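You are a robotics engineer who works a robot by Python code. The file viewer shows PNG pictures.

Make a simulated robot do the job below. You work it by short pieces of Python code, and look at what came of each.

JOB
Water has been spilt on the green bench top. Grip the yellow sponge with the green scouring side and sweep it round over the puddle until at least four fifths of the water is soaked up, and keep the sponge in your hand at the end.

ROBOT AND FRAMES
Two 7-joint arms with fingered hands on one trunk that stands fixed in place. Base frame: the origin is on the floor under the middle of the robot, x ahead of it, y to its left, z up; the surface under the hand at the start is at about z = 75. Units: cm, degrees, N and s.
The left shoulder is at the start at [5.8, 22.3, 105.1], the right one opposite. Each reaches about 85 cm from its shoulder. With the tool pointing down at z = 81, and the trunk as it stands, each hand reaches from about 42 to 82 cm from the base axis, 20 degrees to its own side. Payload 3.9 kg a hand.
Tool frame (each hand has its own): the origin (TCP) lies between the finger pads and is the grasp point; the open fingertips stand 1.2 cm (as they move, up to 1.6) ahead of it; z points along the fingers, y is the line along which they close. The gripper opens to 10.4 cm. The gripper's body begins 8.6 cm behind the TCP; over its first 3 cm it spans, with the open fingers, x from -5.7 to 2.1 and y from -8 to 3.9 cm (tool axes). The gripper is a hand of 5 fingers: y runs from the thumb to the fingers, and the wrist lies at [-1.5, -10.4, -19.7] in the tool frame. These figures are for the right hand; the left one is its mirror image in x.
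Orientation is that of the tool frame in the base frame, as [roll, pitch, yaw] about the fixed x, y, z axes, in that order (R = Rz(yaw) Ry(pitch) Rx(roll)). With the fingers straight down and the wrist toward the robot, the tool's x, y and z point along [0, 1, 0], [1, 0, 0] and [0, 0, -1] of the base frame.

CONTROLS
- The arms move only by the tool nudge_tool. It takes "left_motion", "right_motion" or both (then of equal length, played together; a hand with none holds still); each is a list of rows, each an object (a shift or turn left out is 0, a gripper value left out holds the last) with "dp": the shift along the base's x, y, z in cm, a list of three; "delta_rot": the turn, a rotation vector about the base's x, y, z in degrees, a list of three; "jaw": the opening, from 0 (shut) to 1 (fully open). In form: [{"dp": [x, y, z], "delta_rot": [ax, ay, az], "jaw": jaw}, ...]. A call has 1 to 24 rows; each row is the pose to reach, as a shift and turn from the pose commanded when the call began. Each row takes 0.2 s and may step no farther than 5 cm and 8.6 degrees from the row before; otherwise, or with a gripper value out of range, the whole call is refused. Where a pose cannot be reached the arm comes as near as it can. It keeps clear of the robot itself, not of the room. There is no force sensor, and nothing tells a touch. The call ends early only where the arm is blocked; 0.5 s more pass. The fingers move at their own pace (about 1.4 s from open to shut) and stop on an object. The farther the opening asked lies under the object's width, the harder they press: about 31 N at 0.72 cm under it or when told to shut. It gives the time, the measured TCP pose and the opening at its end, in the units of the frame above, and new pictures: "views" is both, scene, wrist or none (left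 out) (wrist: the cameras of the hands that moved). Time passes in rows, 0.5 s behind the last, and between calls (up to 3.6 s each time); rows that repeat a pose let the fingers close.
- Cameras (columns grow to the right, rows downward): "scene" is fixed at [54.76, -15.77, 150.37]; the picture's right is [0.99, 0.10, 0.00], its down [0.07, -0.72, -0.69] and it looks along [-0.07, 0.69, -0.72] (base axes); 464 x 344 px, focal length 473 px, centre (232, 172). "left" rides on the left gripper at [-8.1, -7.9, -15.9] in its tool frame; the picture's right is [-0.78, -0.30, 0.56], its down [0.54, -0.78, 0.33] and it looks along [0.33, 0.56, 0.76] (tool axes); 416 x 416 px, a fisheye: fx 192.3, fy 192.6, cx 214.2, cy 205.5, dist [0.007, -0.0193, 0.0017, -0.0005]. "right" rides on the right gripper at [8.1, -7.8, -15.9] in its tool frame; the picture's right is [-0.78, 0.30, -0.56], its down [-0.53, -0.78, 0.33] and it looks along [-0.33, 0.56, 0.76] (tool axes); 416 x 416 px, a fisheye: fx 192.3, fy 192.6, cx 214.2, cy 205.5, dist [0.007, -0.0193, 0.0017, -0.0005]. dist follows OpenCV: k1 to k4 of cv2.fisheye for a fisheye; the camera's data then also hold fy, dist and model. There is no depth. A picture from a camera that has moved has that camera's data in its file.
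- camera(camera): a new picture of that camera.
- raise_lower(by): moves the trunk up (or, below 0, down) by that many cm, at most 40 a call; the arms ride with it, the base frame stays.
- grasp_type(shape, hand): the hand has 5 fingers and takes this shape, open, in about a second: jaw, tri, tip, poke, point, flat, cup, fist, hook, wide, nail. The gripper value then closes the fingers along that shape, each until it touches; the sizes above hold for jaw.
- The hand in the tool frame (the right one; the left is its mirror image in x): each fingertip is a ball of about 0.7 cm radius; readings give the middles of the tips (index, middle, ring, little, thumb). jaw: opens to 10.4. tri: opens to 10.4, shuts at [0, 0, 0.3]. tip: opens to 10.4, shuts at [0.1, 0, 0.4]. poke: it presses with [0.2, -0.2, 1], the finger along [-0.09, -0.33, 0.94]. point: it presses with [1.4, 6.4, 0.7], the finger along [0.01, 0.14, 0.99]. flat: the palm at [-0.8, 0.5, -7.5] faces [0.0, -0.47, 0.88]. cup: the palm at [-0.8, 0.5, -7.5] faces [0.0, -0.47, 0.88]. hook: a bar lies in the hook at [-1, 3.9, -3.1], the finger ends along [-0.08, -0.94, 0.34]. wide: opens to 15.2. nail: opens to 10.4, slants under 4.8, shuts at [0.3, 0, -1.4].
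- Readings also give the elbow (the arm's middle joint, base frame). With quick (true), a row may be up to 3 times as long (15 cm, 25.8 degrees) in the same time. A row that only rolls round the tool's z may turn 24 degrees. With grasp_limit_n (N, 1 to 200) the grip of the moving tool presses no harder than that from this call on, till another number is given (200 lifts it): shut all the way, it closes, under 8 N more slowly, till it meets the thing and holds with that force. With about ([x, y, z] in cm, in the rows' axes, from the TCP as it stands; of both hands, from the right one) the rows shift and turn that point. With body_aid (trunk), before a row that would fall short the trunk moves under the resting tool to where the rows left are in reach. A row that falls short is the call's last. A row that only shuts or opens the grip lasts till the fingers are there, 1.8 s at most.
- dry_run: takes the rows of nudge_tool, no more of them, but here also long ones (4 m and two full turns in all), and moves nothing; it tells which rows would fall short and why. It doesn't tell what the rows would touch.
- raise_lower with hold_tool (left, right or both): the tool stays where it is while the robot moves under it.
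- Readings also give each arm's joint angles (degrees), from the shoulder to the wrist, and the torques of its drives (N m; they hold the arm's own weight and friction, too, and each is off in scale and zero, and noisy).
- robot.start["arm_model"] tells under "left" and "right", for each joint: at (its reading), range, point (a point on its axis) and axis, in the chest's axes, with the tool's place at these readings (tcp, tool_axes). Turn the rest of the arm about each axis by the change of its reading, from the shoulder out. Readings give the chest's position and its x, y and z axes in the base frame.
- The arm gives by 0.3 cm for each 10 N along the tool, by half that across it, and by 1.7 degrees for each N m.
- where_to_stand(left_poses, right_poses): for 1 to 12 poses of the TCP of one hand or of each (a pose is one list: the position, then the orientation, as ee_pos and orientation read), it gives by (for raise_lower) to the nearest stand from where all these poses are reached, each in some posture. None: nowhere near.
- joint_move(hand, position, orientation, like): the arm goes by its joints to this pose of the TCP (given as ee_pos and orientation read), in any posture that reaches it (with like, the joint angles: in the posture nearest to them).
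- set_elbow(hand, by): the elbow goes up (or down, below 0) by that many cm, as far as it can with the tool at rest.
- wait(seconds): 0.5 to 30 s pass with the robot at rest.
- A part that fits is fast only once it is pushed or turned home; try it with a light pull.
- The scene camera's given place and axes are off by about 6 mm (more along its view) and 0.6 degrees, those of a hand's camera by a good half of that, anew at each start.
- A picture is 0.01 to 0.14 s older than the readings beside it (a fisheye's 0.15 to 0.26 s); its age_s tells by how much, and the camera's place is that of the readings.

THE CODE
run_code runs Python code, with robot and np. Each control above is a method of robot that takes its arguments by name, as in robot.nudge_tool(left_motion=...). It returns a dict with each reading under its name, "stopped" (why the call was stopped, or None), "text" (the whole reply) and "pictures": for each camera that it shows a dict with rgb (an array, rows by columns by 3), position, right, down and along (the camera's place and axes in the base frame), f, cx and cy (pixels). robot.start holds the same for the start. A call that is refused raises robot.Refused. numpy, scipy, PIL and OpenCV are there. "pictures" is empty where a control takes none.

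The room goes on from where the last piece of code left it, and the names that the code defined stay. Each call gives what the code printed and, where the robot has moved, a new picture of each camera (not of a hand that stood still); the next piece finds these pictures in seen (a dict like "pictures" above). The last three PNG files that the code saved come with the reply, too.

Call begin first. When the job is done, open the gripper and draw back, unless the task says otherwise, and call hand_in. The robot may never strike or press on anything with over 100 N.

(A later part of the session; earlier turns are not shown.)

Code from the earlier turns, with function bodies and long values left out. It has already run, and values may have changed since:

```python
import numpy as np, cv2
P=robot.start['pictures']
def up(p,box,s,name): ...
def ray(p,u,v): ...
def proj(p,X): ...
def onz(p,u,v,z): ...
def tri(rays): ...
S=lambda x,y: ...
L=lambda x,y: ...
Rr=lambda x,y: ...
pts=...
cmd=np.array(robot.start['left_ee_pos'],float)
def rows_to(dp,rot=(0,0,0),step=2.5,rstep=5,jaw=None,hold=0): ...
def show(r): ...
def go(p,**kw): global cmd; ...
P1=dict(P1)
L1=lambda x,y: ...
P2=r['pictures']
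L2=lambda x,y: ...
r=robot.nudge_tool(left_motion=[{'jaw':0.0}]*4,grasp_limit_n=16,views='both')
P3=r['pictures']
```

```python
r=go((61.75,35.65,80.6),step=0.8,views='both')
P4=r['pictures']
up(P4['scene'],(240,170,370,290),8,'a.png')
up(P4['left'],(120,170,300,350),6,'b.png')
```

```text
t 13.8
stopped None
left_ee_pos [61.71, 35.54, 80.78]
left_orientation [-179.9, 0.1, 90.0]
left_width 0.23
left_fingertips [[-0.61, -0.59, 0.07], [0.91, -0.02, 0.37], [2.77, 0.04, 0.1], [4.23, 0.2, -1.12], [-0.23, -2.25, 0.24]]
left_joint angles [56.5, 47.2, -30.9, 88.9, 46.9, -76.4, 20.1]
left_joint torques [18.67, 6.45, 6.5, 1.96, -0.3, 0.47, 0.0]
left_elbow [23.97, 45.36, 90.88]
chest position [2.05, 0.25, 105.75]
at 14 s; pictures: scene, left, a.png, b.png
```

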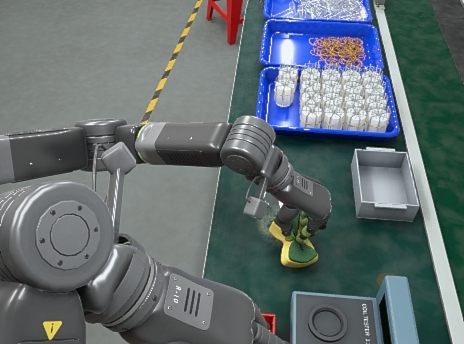

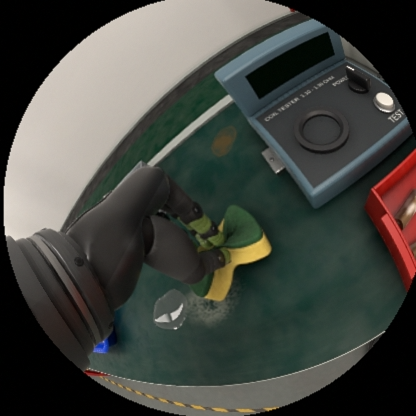

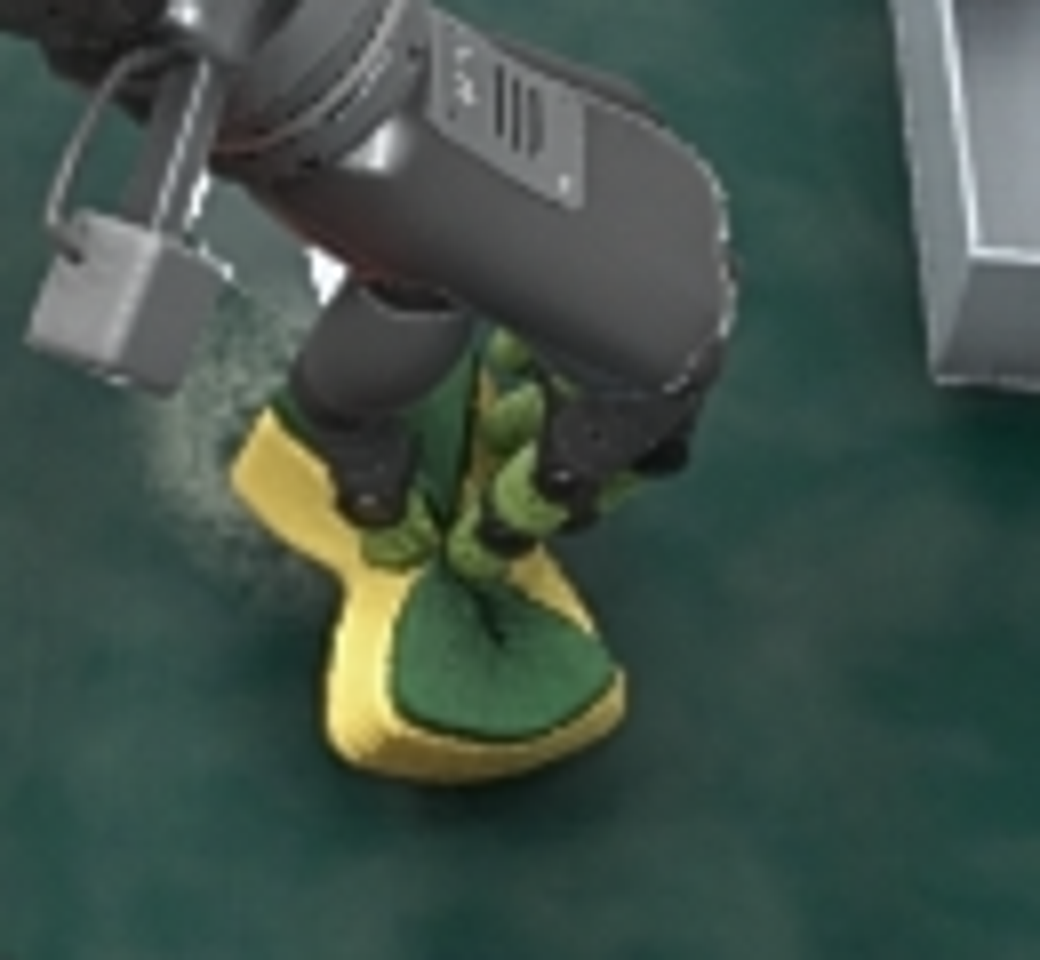

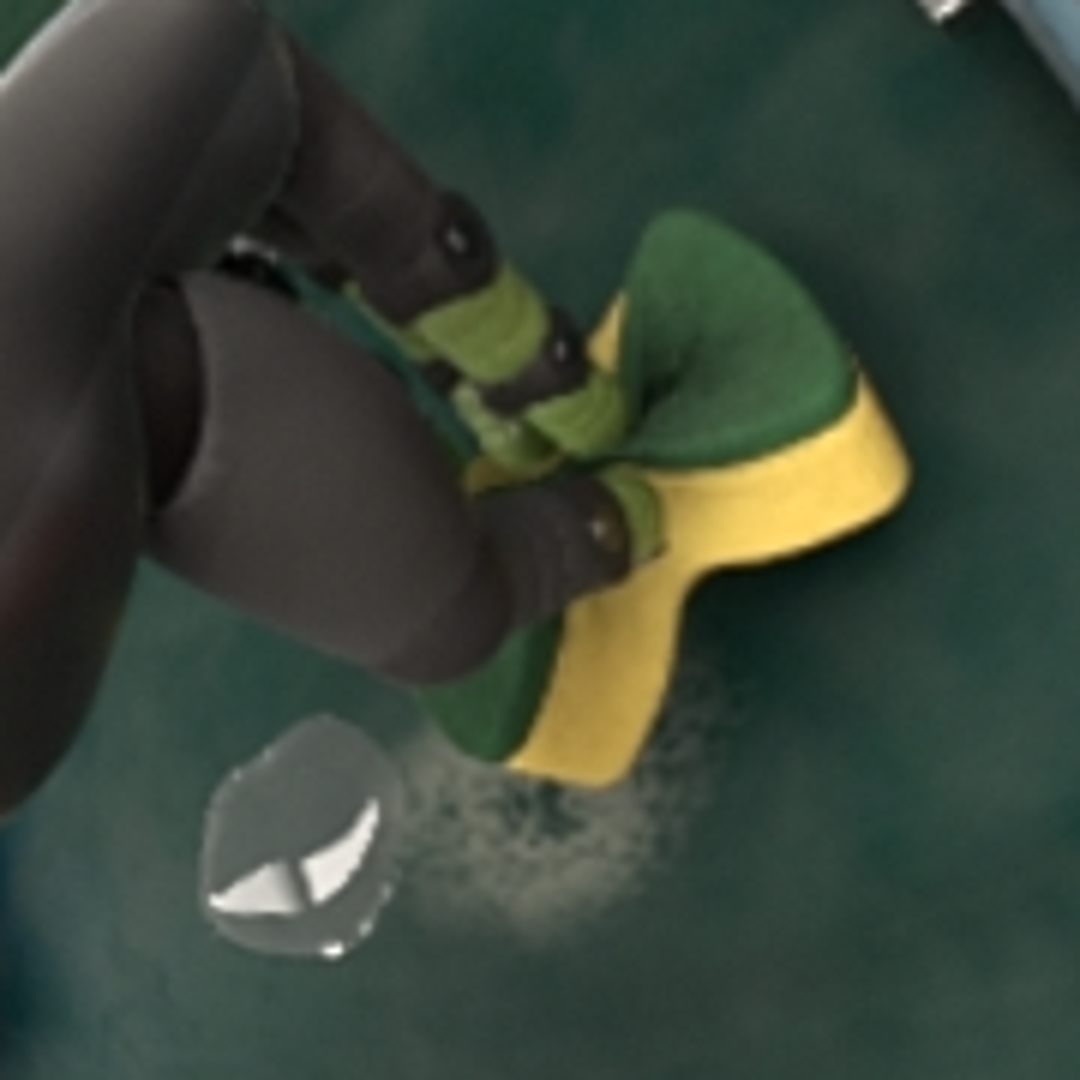

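```python
rows=[]
for dz,j in [(-.5,0.0),(-1,0.04),(-1.3,.08),(-1.6,.13),(-1.9,.18),(-2.2,.23),(-2.5,.28),(-2.8,.33),(-3.0,.38),(-3.15,.44),(-3.15,.44),(-3.15,.44)]:
    rows.append({'dp':[0,0,dz],'jaw':j})
r=robot.nudge_tool(left_motion=rows,views='both');show(r)
cmd=cmd+[0,0,-3.15]
P4=r['pictures']
up(P4['scene'],(240,170,370,290),8,'a.png')
up(P4['left'],(120,170,300,350),6,'b.png')
```

```text
t 16.7
stopped None
left_ee_pos [61.83, 35.45, 77.82]
left_orientation [179.5, 0.0, 89.9]
left_width 3.77
left_fingertips [[-0.62, 2.25, 0.3], [1.04, 3.04, 0.36], [2.82, 2.76, 0.04], [4.33, 2.73, -1.15], [-0.12, -1.94, 0.12]]
left_joint angles [53.3, 46.6, -31.2, 88.0, 45.1, -72.3, 20.2]
left_joint torques [13.48, 5.59, 3.92, 1.4, 0.15, 0.08, 0.02]
left_elbow [23.03, 45.18, 89.92]
chest position [1.83, 0.12, 105.87]
at 17 s; pictures: scene, left, a.png, b.png
```

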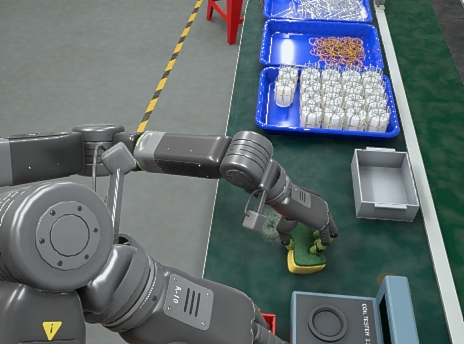

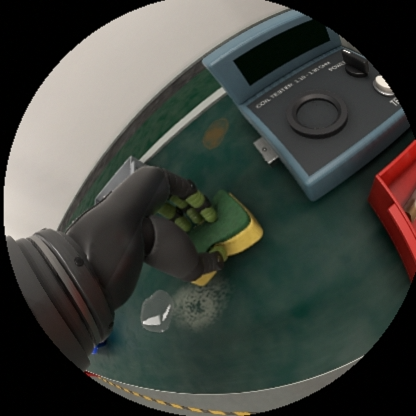

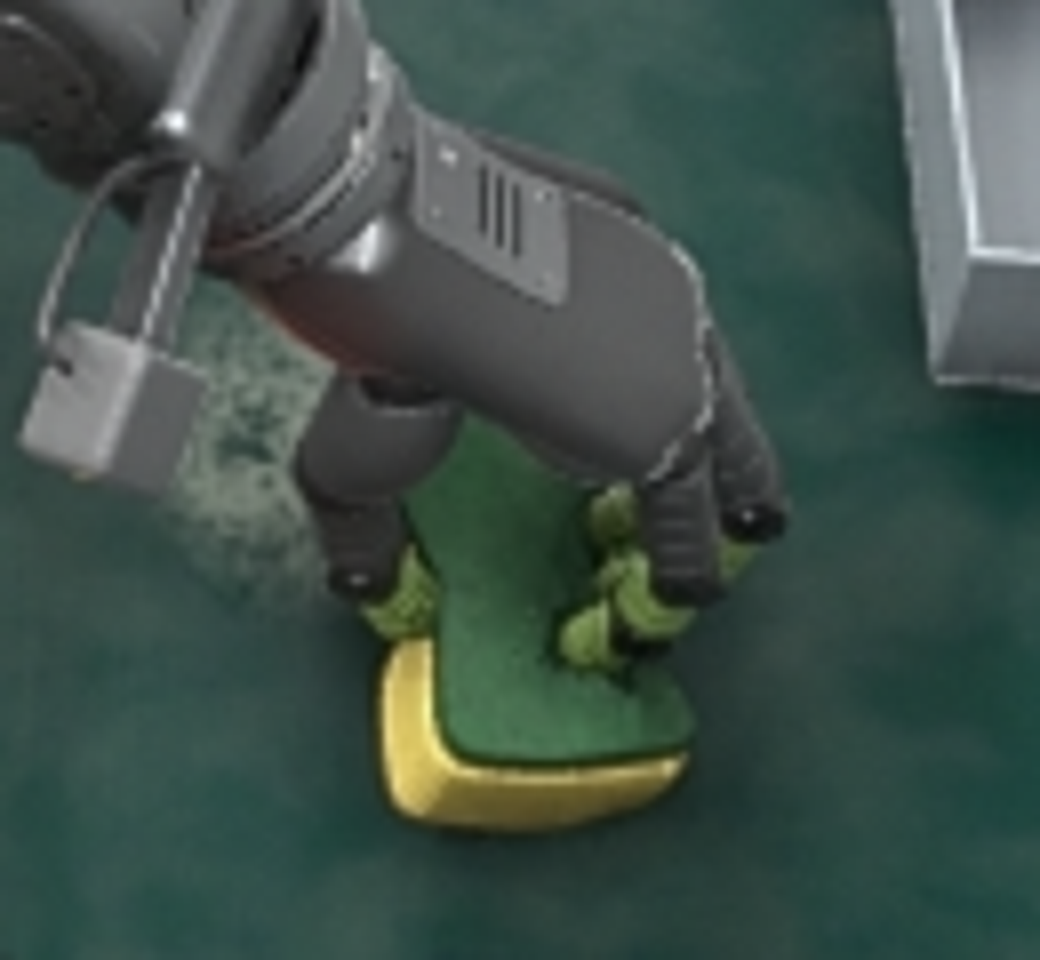

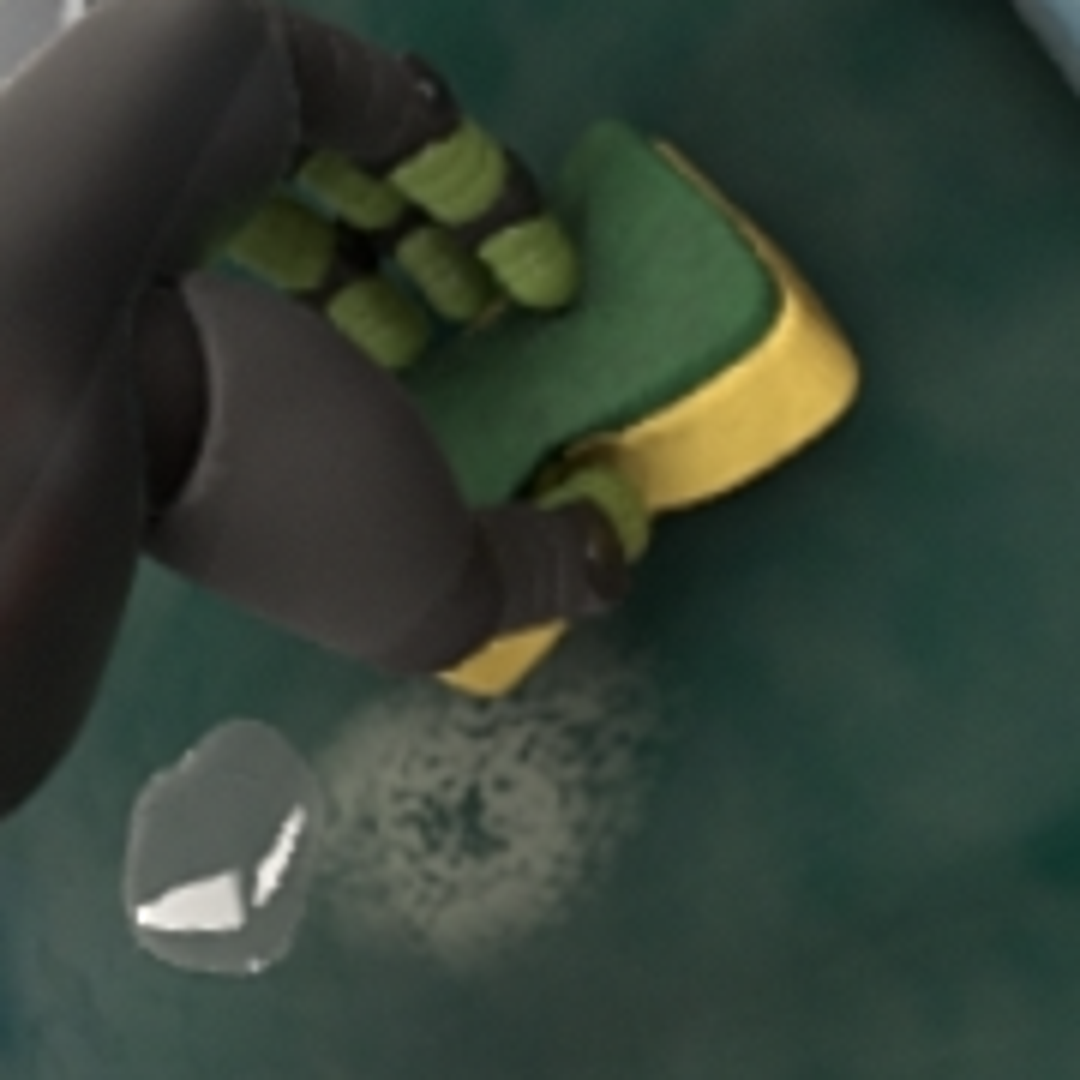

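```python
rows=[{'dp':[0,0,0.3],'jaw':.55},{'dp':[0,0,0.5],'jaw':.7},{'dp':[0,0,0.6],'jaw':.85},{'dp':[0,0,0.6],'jaw':1.0},{'dp':[0,0,0.6],'jaw':1.0},{'dp':[0,0,0.6],'jaw':1.0}]
r=robot.nudge_tool(left_motion=rows);cmd=cmd+[0,0,.6]
r=robot.wait(seconds=1.5);show(r)
P5={k:robot.camera(camera=k)['pictures'][k] for k in('scene','left')}
up(P5['scene'],(240,170,370,290),8,'a.png')
up(P5['left'],(120,170,300,350),6,'b.png')
```

```text
t 24.9
stopped None
left_ee_pos [61.65, 35.61, 78.28]
left_orientation [-179.9, 0.1, 90.0]
left_width 9.54
left_fingertips [[-0.61, 5.82, 0.26], [1.18, 5.93, 0.34], [2.78, 6.06, -0.02], [4.27, 5.45, -1.75], [-0.03, -5.93, 0.23]]
left_joint angles [53.8, 46.7, -31.1, 88.0, 45.6, -73.3, 20.1]
left_joint torques [18.34, 6.38, 6.42, 2.11, -0.4, 0.52, 0.03]
left_elbow [22.99, 45.47, 89.65]
chest position [2.03, 0.19, 105.83]
at 25 s; pictures: scene, left, a.png, b.png
```

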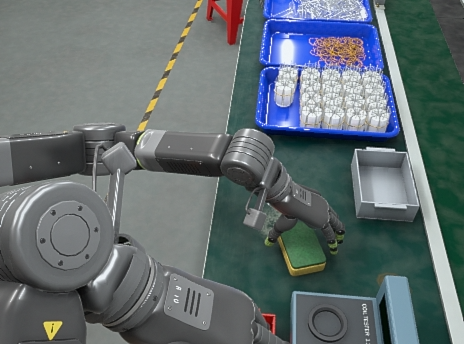

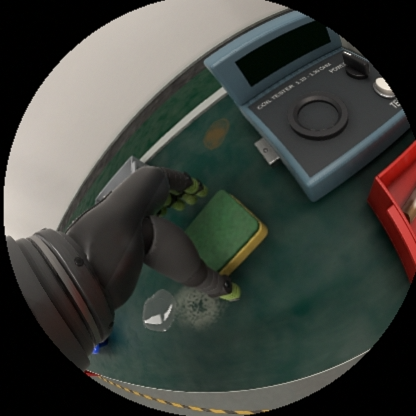

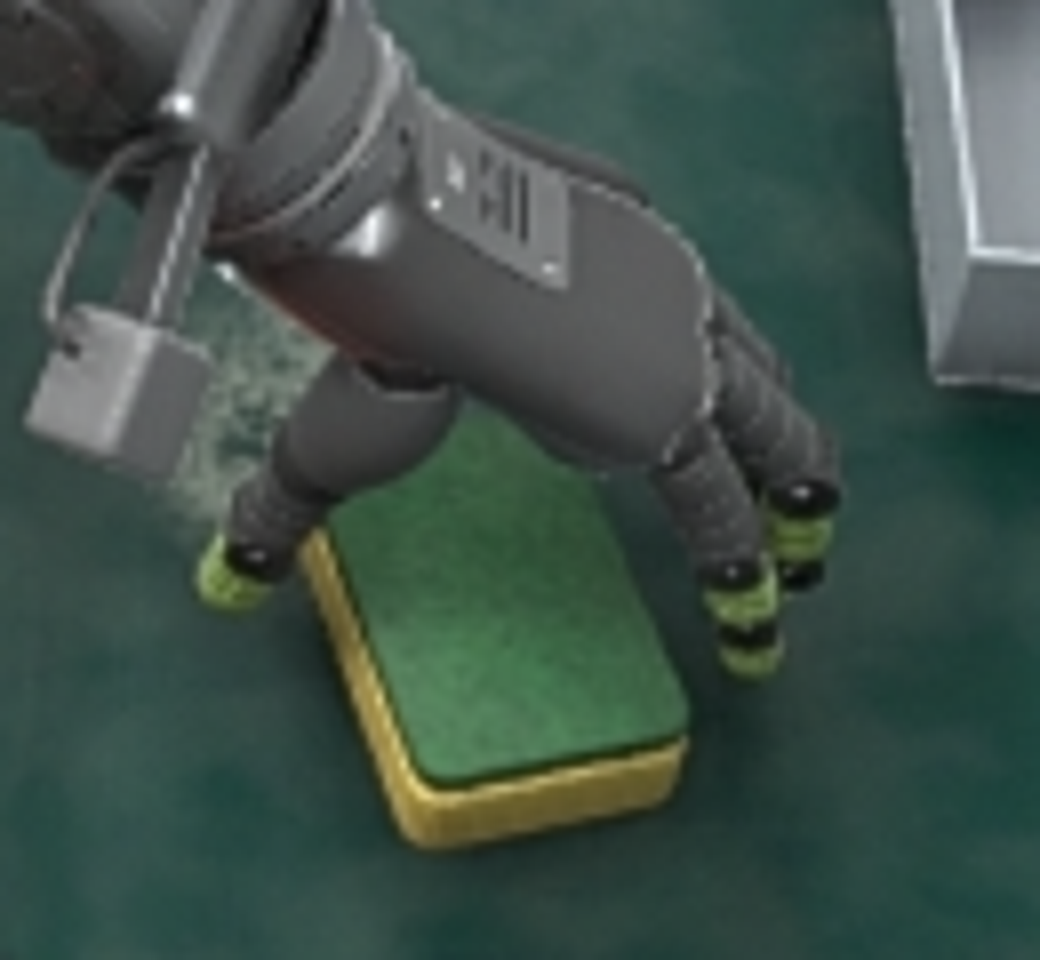

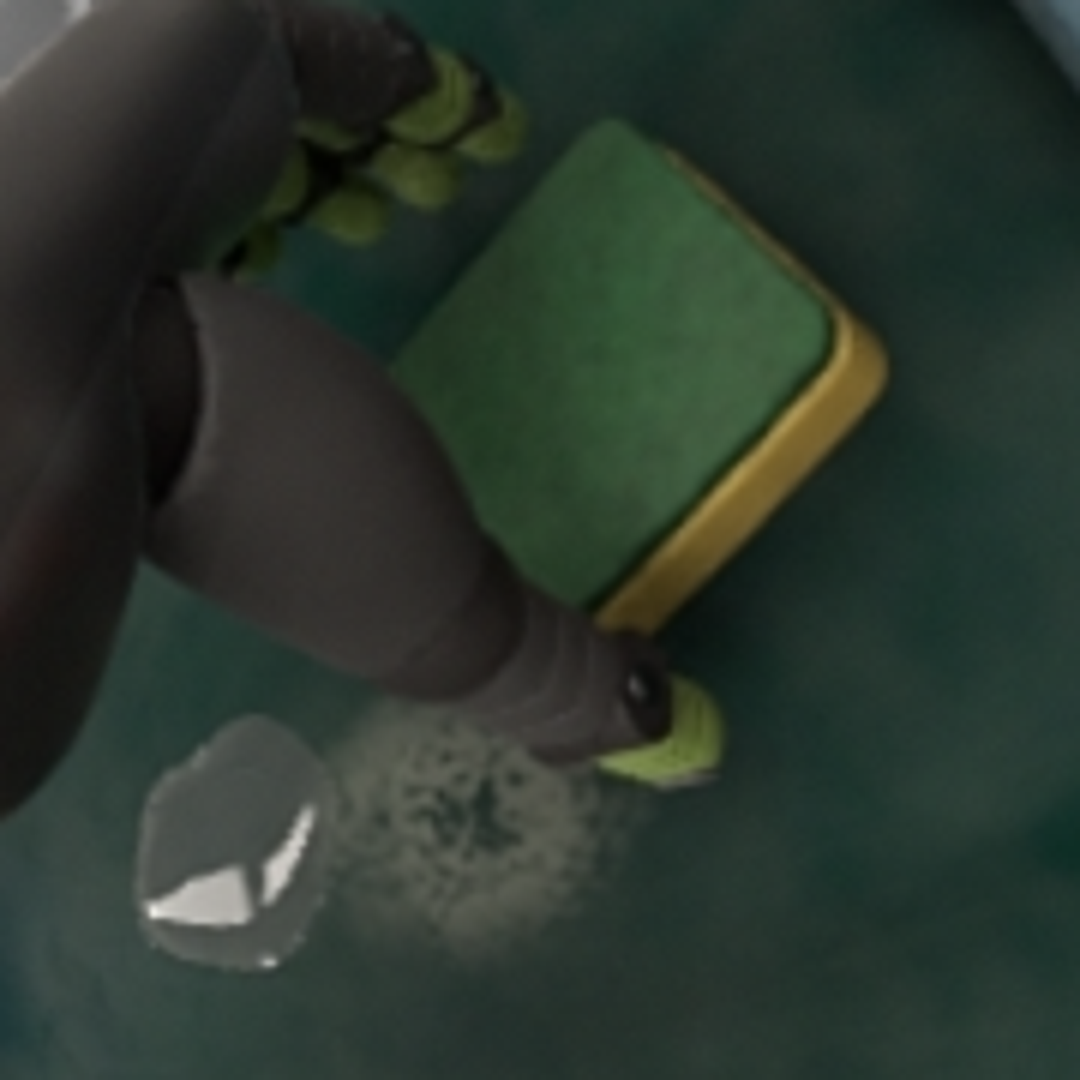

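```python
S5=lambda x,y:(240+x/8-.5,170+y/8-.5)
a=[onz(P5['scene'],*S5(*p),78.3) for p in[(425,790),(700,735),(330,525),(600,480)]]
print(np.array(a))
for i,j in[(0,2),(1,3)]:
    d=a[j]-a[i];print(np.degrees(np.arctan2(d[1],d[0]))-90)
d=a[1]-a[0];print(np.degrees(np.arctan2(d[1],d[0])))
u=(a[2]-a[0]+a[3]-a[1]);u/=np.linalg.norm(u);c=(a[0]+a[1])/2+u*4.7;print('centre (scene frame, 0.4 too far in x)',c)
```

```text
[[60.87 30.6  78.3 ]
 [66.98 32.65 78.3 ]
 [58.58 37.6  78.3 ]
 [64.9  39.55 78.3 ]]
18.162867694129318
16.776486526798962
18.524486624119074
centre (scene frame, 0.4 too far in x) [62.51 36.11 78.3 ]
at 25 s; pictures: none, as the robot has not moved
```

```python
r=go((62.2,35.45,78.05),rot=(0,0,17.5),rstep=3.5)
r=go((62.2,35.45,77.05),step=.5)
rows=[{'jaw':j} for j in(.85,.75,.68,.62,.57,.52,.47,.44,.44,.44)]
r=robot.nudge_tool(left_motion=rows);show(r)
r=robot.wait(seconds=1.5);show(r)
def look(bs=(240,170,370,290),bl=(120,170,300,350)):
    Q={k:robot.camera(camera=k)['pictures'][k] for k in('scene','left')}
    up(Q['scene'],bs,1000/(bs[2]-bs[0]),'a.png');up(Q['left'],bl,1000/(bl[2]-bl[0]),'b.png');return Q
P6=look()
```

```text
t 28.6
stopped None
left_ee_pos [62.13, 35.51, 78.19]
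left_orientation [179.9, 0.2, 107.2]
left_width 9.54
left_fingertips [[-0.61, 5.82, 0.26], [1.18, 5.93, 0.34], [2.78, 6.06, -0.02], [4.27, 5.45, -1.75], [-0.03, -5.93, 0.23]]
left_joint angles [54.5, 42.9, -32.1, 89.5, 32.6, -81.0, 39.0]
left_joint torques [19.22, 5.44, 5.86, 2.04, -0.81, 0.4, 0.04]
left_elbow [24.38, 43.8, 89.0]
chest position [2.04, 0.18, 105.83]
t 29.4
stopped None
left_ee_pos [62.2, 35.42, 77.28]
left_orientation [180.0, 0.1, 107.2]
left_width 9.54
left_fingertips [[-0.61, 5.82, 0.26], [1.18, 5.93, 0.34], [2.78, 6.06, -0.02], [4.27, 5.45, -1.75], [-0.03, -5.93, 0.23]]
left_joint angles [53.6, 42.6, -32.3, 89.0, 32.0, -79.8, 39.2]
left_joint torques [18.58, 5.66, 6.07, 2.32, -0.83, 0.49, 0.05]
left_elbow [24.28, 43.6, 88.38]
chest position [2.04, 0.18, 105.83]
t 33.0
stopped None
left_ee_pos [62.19, 35.4, 77.28]
left_orientation [180.0, 0.1, 107.2]
left_width 4.11
left_fingertips [[-0.55, 2.76, 0.32], [1.13, 2.84, 0.31], [2.81, 2.78, 0.03], [4.34, 2.84, -1.22], [-0.11, -2.45, 0.24]]
left_joint angles [53.6, 42.6, -32.3, 89.0, 32.0, -79.7, 39.2]
left_joint torques [18.26, 5.87, 5.95, 2.1, -0.74, 0.45, 0.04]
left_elbow [24.28, 43.6, 88.38]
chest position [2.02, 0.17, 105.83]
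t 34.5
stopped None
left_ee_pos [62.22, 35.4, 77.3]
left_orientation [180.0, 0.1, 107.2]
left_width 4.4
left_fingertips [[-0.65, 2.78, 0.37], [1.09, 2.88, 0.4], [2.71, 2.52, 0.14], [4.28, 2.45, -1.13], [-0.17, -3.3, 0.42]]
left_joint angles [53.6, 42.6, -32.3, 89.0, 32.0, -79.7, 39.2]
left_joint torques [17.8, 5.75, 5.65, 2.03, -0.55, 0.26, 0.01]
left_elbow [24.28, 43.6, 88.38]
chest position [2.04, 0.17, 105.83]
at 35 s; pictures: scene, left, a.png, b.png
```

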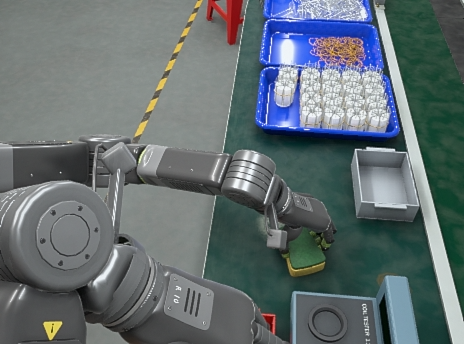

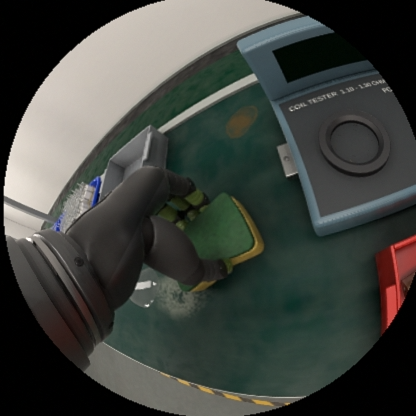

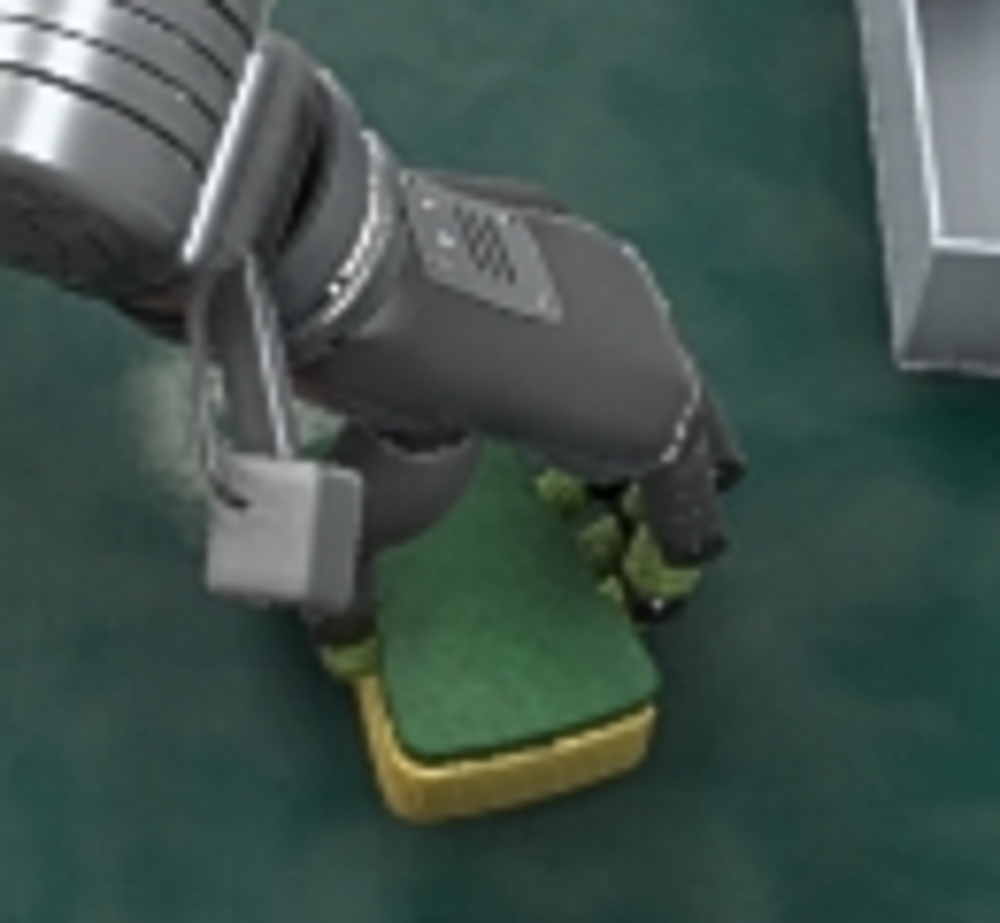

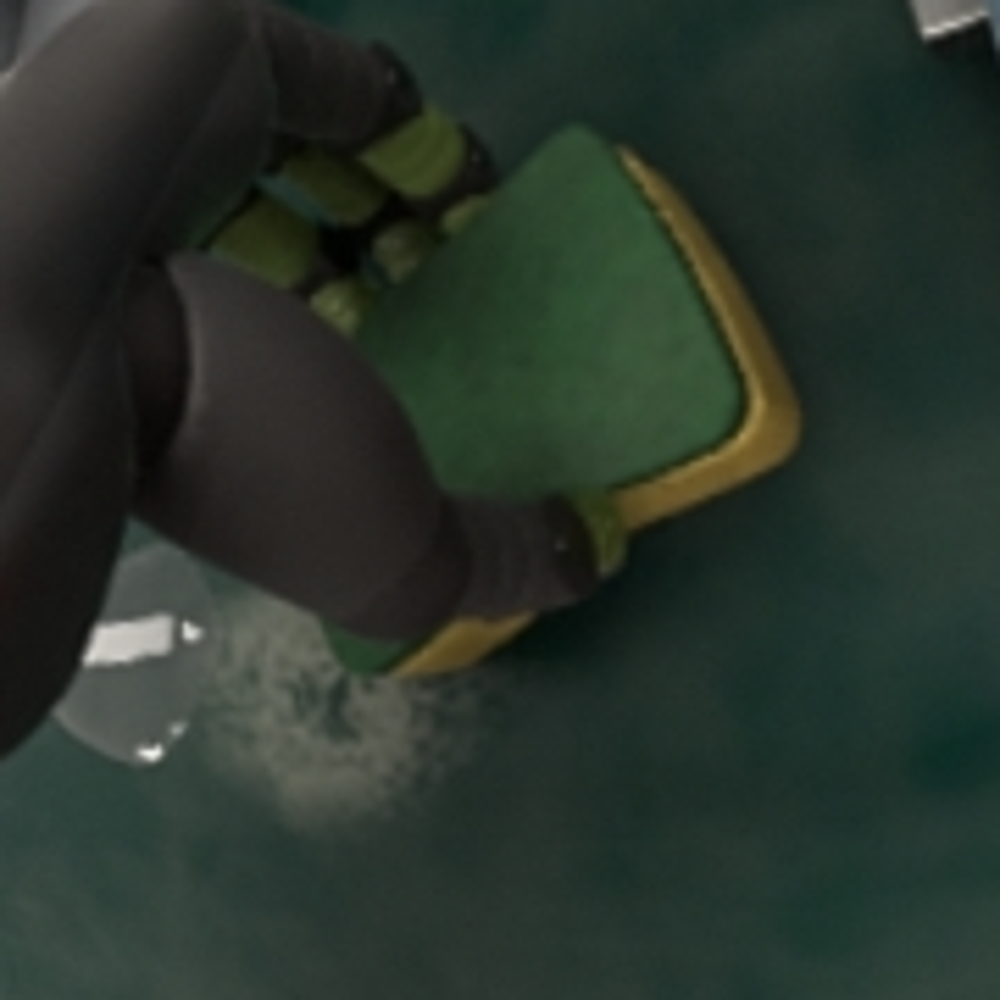

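```python
r=go((62.2,35.45,80.1),step=.8)
r=go((62.2,35.45,80.1),rot=(0,0,-17.5),rstep=3.5)
P7=look()
```

```text
t 35.8
stopped None
left_ee_pos [62.15, 35.3, 80.26]
left_orientation [180.0, 0.2, 107.2]
left_width 4.41
left_fingertips [[-0.58, 2.95, 0.45], [1.09, 2.88, 0.4], [2.58, 2.47, 0.09], [4.28, 2.45, -1.13], [-0.17, -3.3, 0.42]]
left_joint angles [56.6, 42.8, -31.5, 90.0, 33.4, -83.6, 38.4]
left_joint torques [19.07, 5.37, 6.12, 2.19, -0.68, 0.4, 0.0]
left_elbow [24.86, 44.1, 89.66]
chest position [2.04, 0.17, 105.83]
t 37.1
stopped None
left_ee_pos [62.17, 35.28, 80.17]
left_orientation [179.7, 0.1, 90.2]
left_width 4.41
left_fingertips [[-0.58, 2.95, 0.45], [1.09, 2.88, 0.4], [2.58, 2.47, 0.09], [4.28, 2.45, -1.13], [-0.17, -3.3, 0.42]]
left_joint angles [55.9, 45.6, -30.1, 87.9, 45.3, -76.0, 19.6]
left_joint torques [18.55, 6.11, 6.36, 1.91, -0.28, 0.48, 0.0]
left_elbow [24.17, 44.96, 90.06]
chest position [2.03, 0.19, 105.83]
at 37 s; pictures: scene, left, a.png, b.png
```

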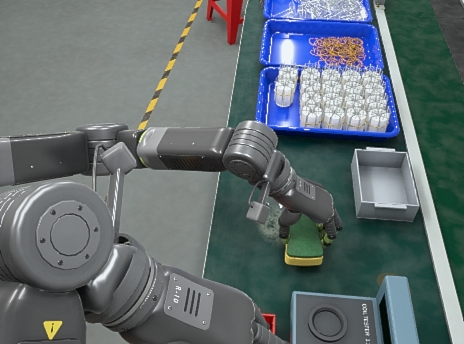

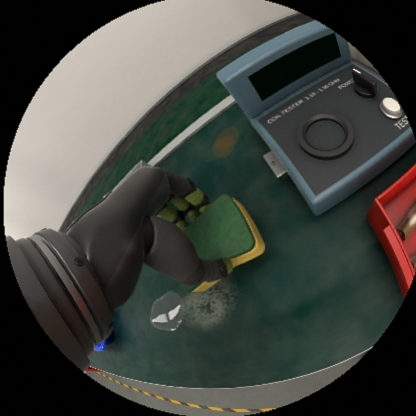

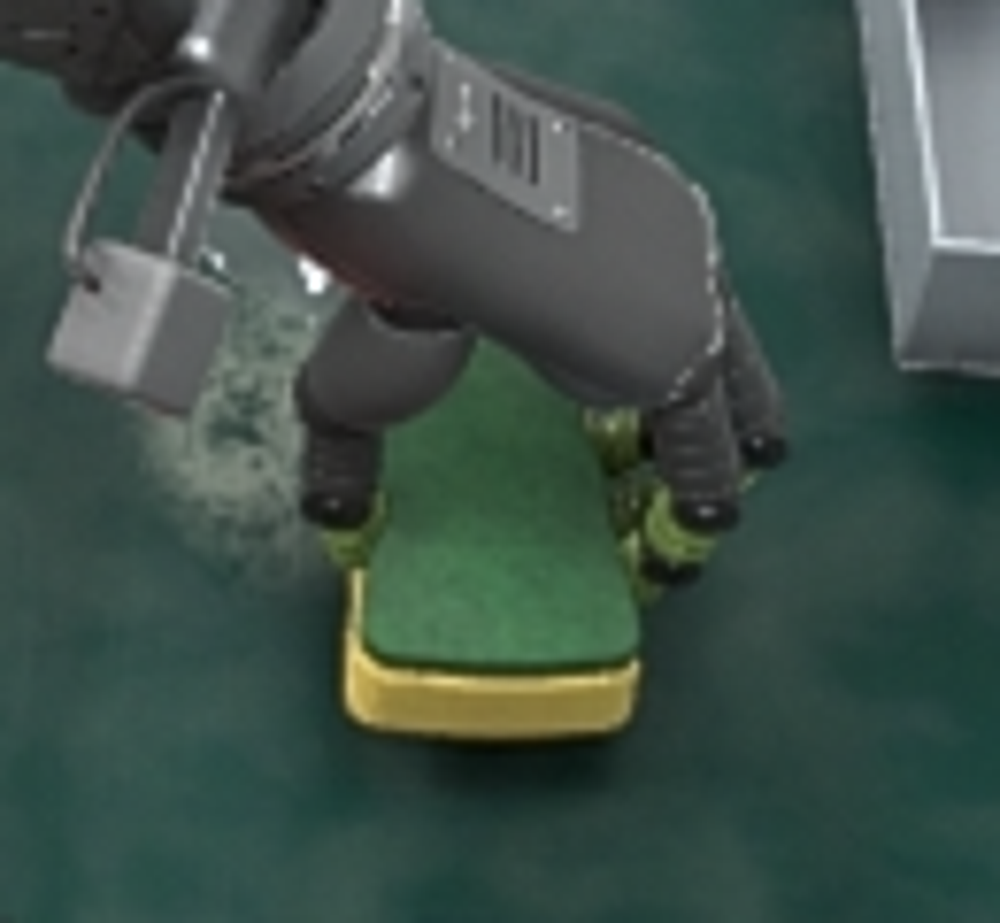

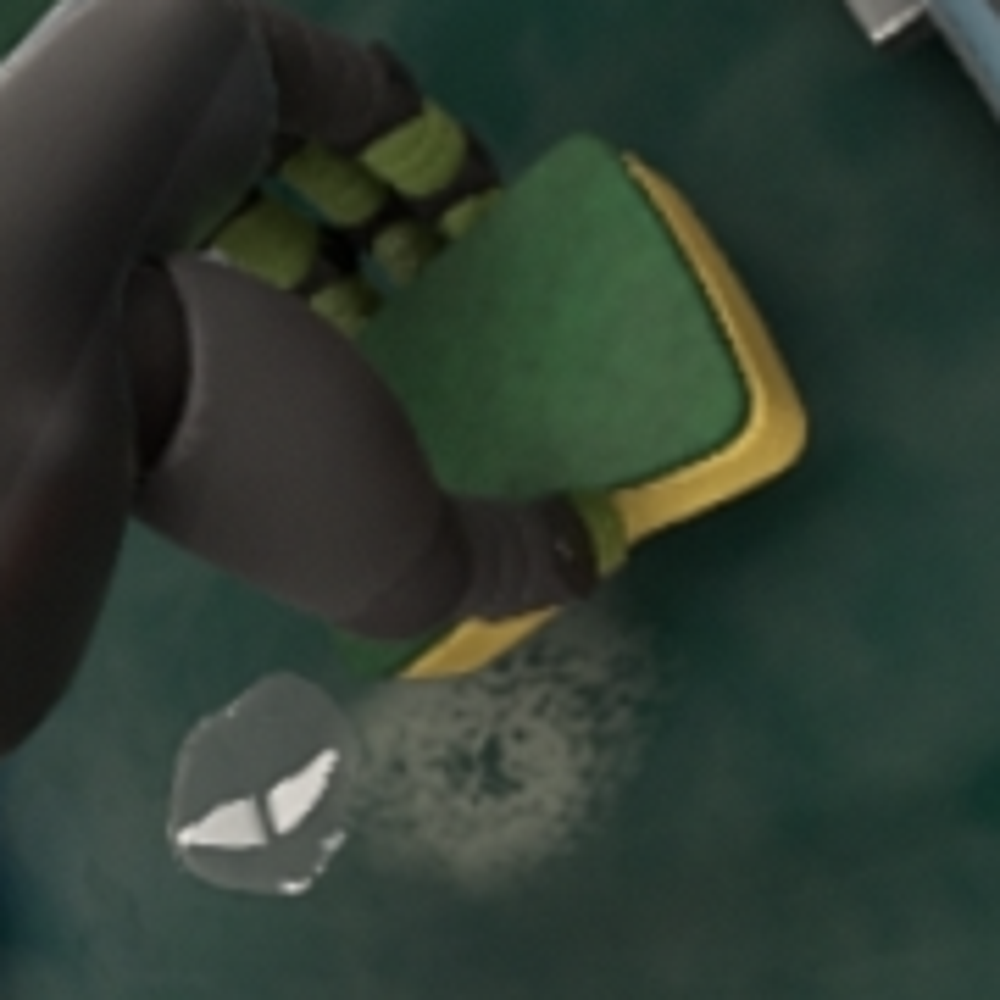

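```python
L7=lambda x,y:(120+x*.18-.5,170+y*.18-.5)
e=np.array([onz(P7['left'],*L7(*p),75.3) for p in[(285,675),(190,740),(168,820),(210,875),(295,893),(345,830),(358,750),(330,695)]]);print(e,e.mean(0))
r=go((57.6,49.5,80.1),step=1.5)
r=go((57.6,49.5,76.85),step=.6)
P8=look((210,130,340,250),(120,150,320,350))
```

```text
[[61.05 47.84 75.3 ]
 [60.32 52.41 75.3 ]
 [58.17 54.31 75.3 ]
 [56.2  52.93 75.3 ]
 [55.14 49.56 75.3 ]
 [56.47 47.11 75.3 ]
 [58.38 45.93 75.3 ]
 [60.04 46.39 75.3 ]] [58.22 49.56 75.3 ]
t 39.5
stopped None
left_ee_pos [57.36, 49.48, 80.3]
left_orientation [179.8, 0.3, 90.1]
left_width 4.41
left_fingertips [[-0.58, 2.95, 0.45], [1.09, 2.88, 0.4], [2.58, 2.47, 0.09], [4.28, 2.45, -1.13], [-0.17, -3.3, 0.42]]
left_joint angles [47.2, 61.4, -21.3, 82.5, 62.1, -67.9, 3.8]
left_joint torques [14.69, 10.83, 7.15, 1.88, -0.02, 0.63, 0.01]
left_elbow [17.04, 50.77, 93.08]
chest position [2.14, 0.35, 105.67]
t 41.0
stopped None
left_ee_pos [57.45, 49.42, 77.19]
left_orientation [179.8, 0.2, 90.1]
left_width 4.41
left_fingertips [[-0.58, 2.95, 0.45], [1.09, 2.88, 0.4], [2.58, 2.47, 0.09], [4.28, 2.45, -1.13], [-0.17, -3.3, 0.42]]
left_joint angles [44.2, 60.1, -21.6, 80.9, 61.1, -64.0, 3.0]
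left_joint torques [13.45, 10.04, 5.75, 1.51, -0.2, 0.42, 0.04]
left_elbow [17.24, 50.23, 92.08]
chest position [2.13, 0.31, 105.68]
at 41 s; pictures: scene, left, a.png, b.png
```

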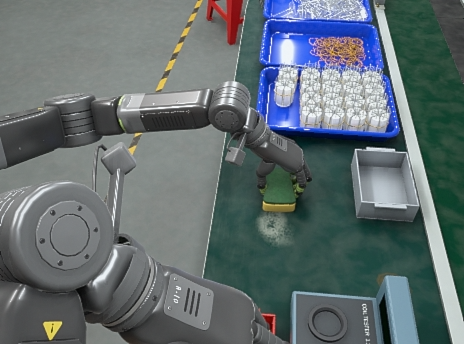

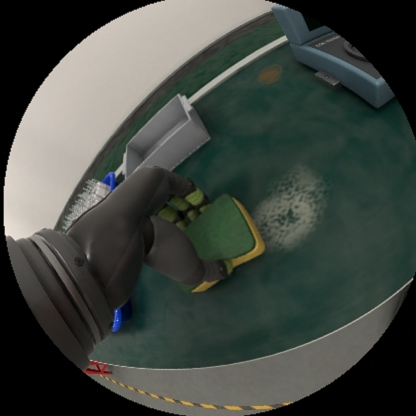

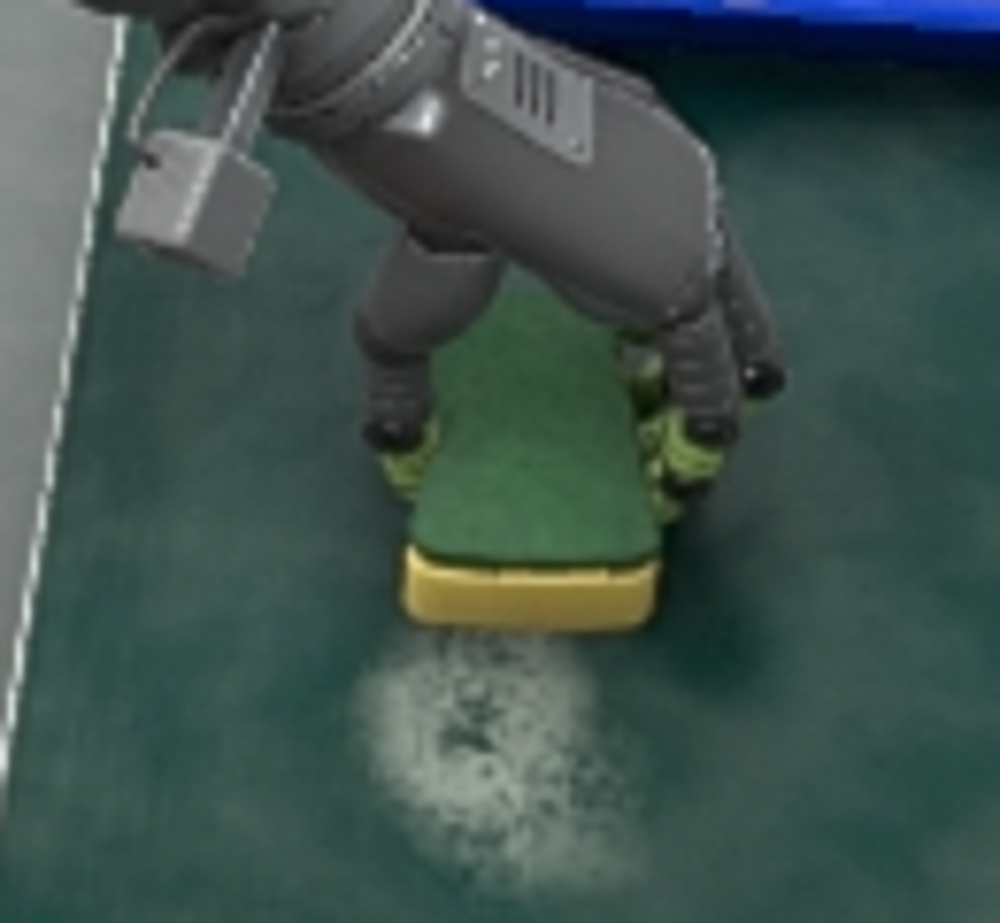

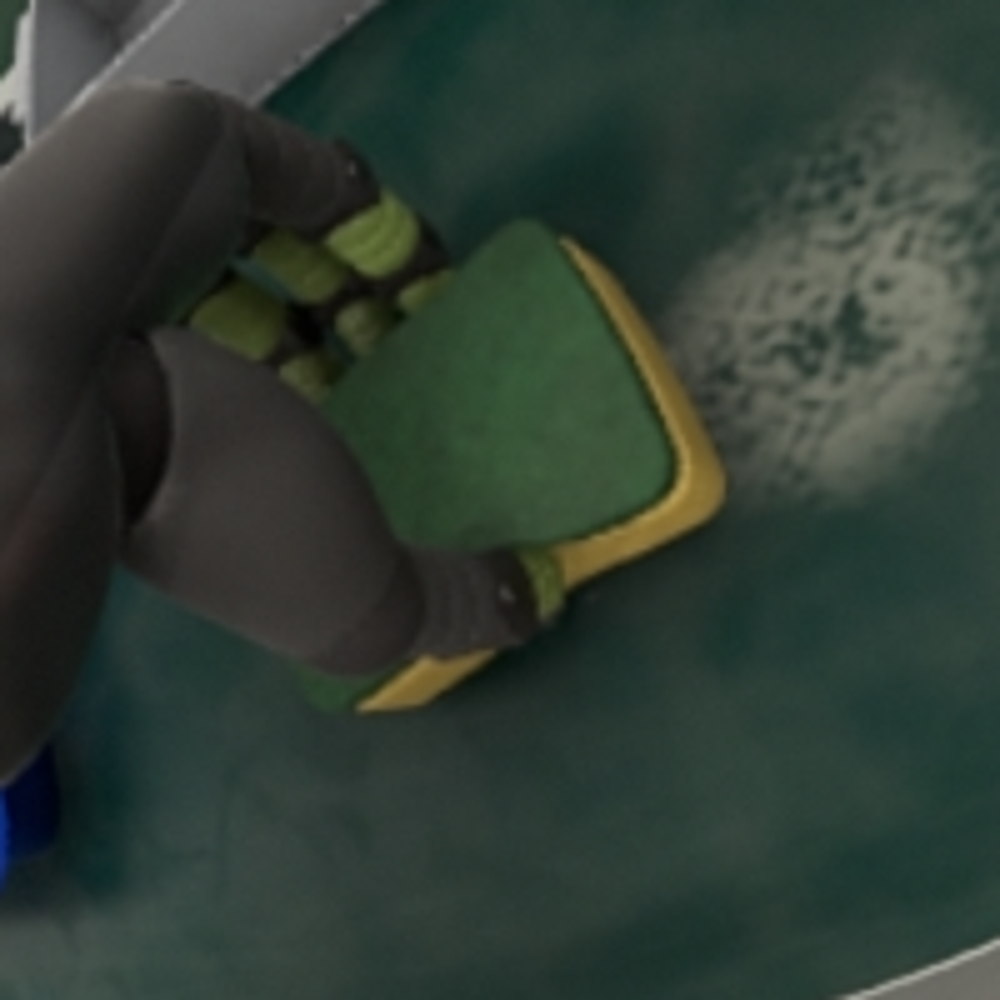

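```python
C=np.array([57.7,49.5]);Z=76.8
def path(ps):
    global cmd
    r=robot.nudge_tool(left_motion=[{'dp':(np.array(p)-cmd).tolist()} for p in ps])
    cmd=np.array(ps[-1],float)
    print(r['t'],r['stopped'],r['left_ee_pos'],r['left_orientation'],r['left_width'],r['left_joint torques'])
    return r
def circ(r0,r1,z=None,n=24):
    z=Z if z is None else z
    return path([[C[0]+(r0+(r1-r0)*i/n)*np.cos(2*np.pi*i/n),C[1]+(r0+(r1-r0)*i/n)*np.sin(2*np.pi*i/n),z] for i in range(1,n+1)])
circ(0,2);circ(2,2)
P9=look((210,130,340,250),(120,150,320,350))
```

```text
46.2 None [59.71, 49.28, 77.13] [179.9, 0.3, 90.2] 4.43 [15.25, 10.75, 6.33, 1.36, -0.64, 0.58, -0.07]
51.4 None [59.54, 49.2, 77.18] [180.0, 0.3, 90.1] 4.42 [14.98, 11.1, 6.34, 1.62, -0.59, 0.57, -0.05]
at 51 s; pictures: scene, left, a.png, b.png
```

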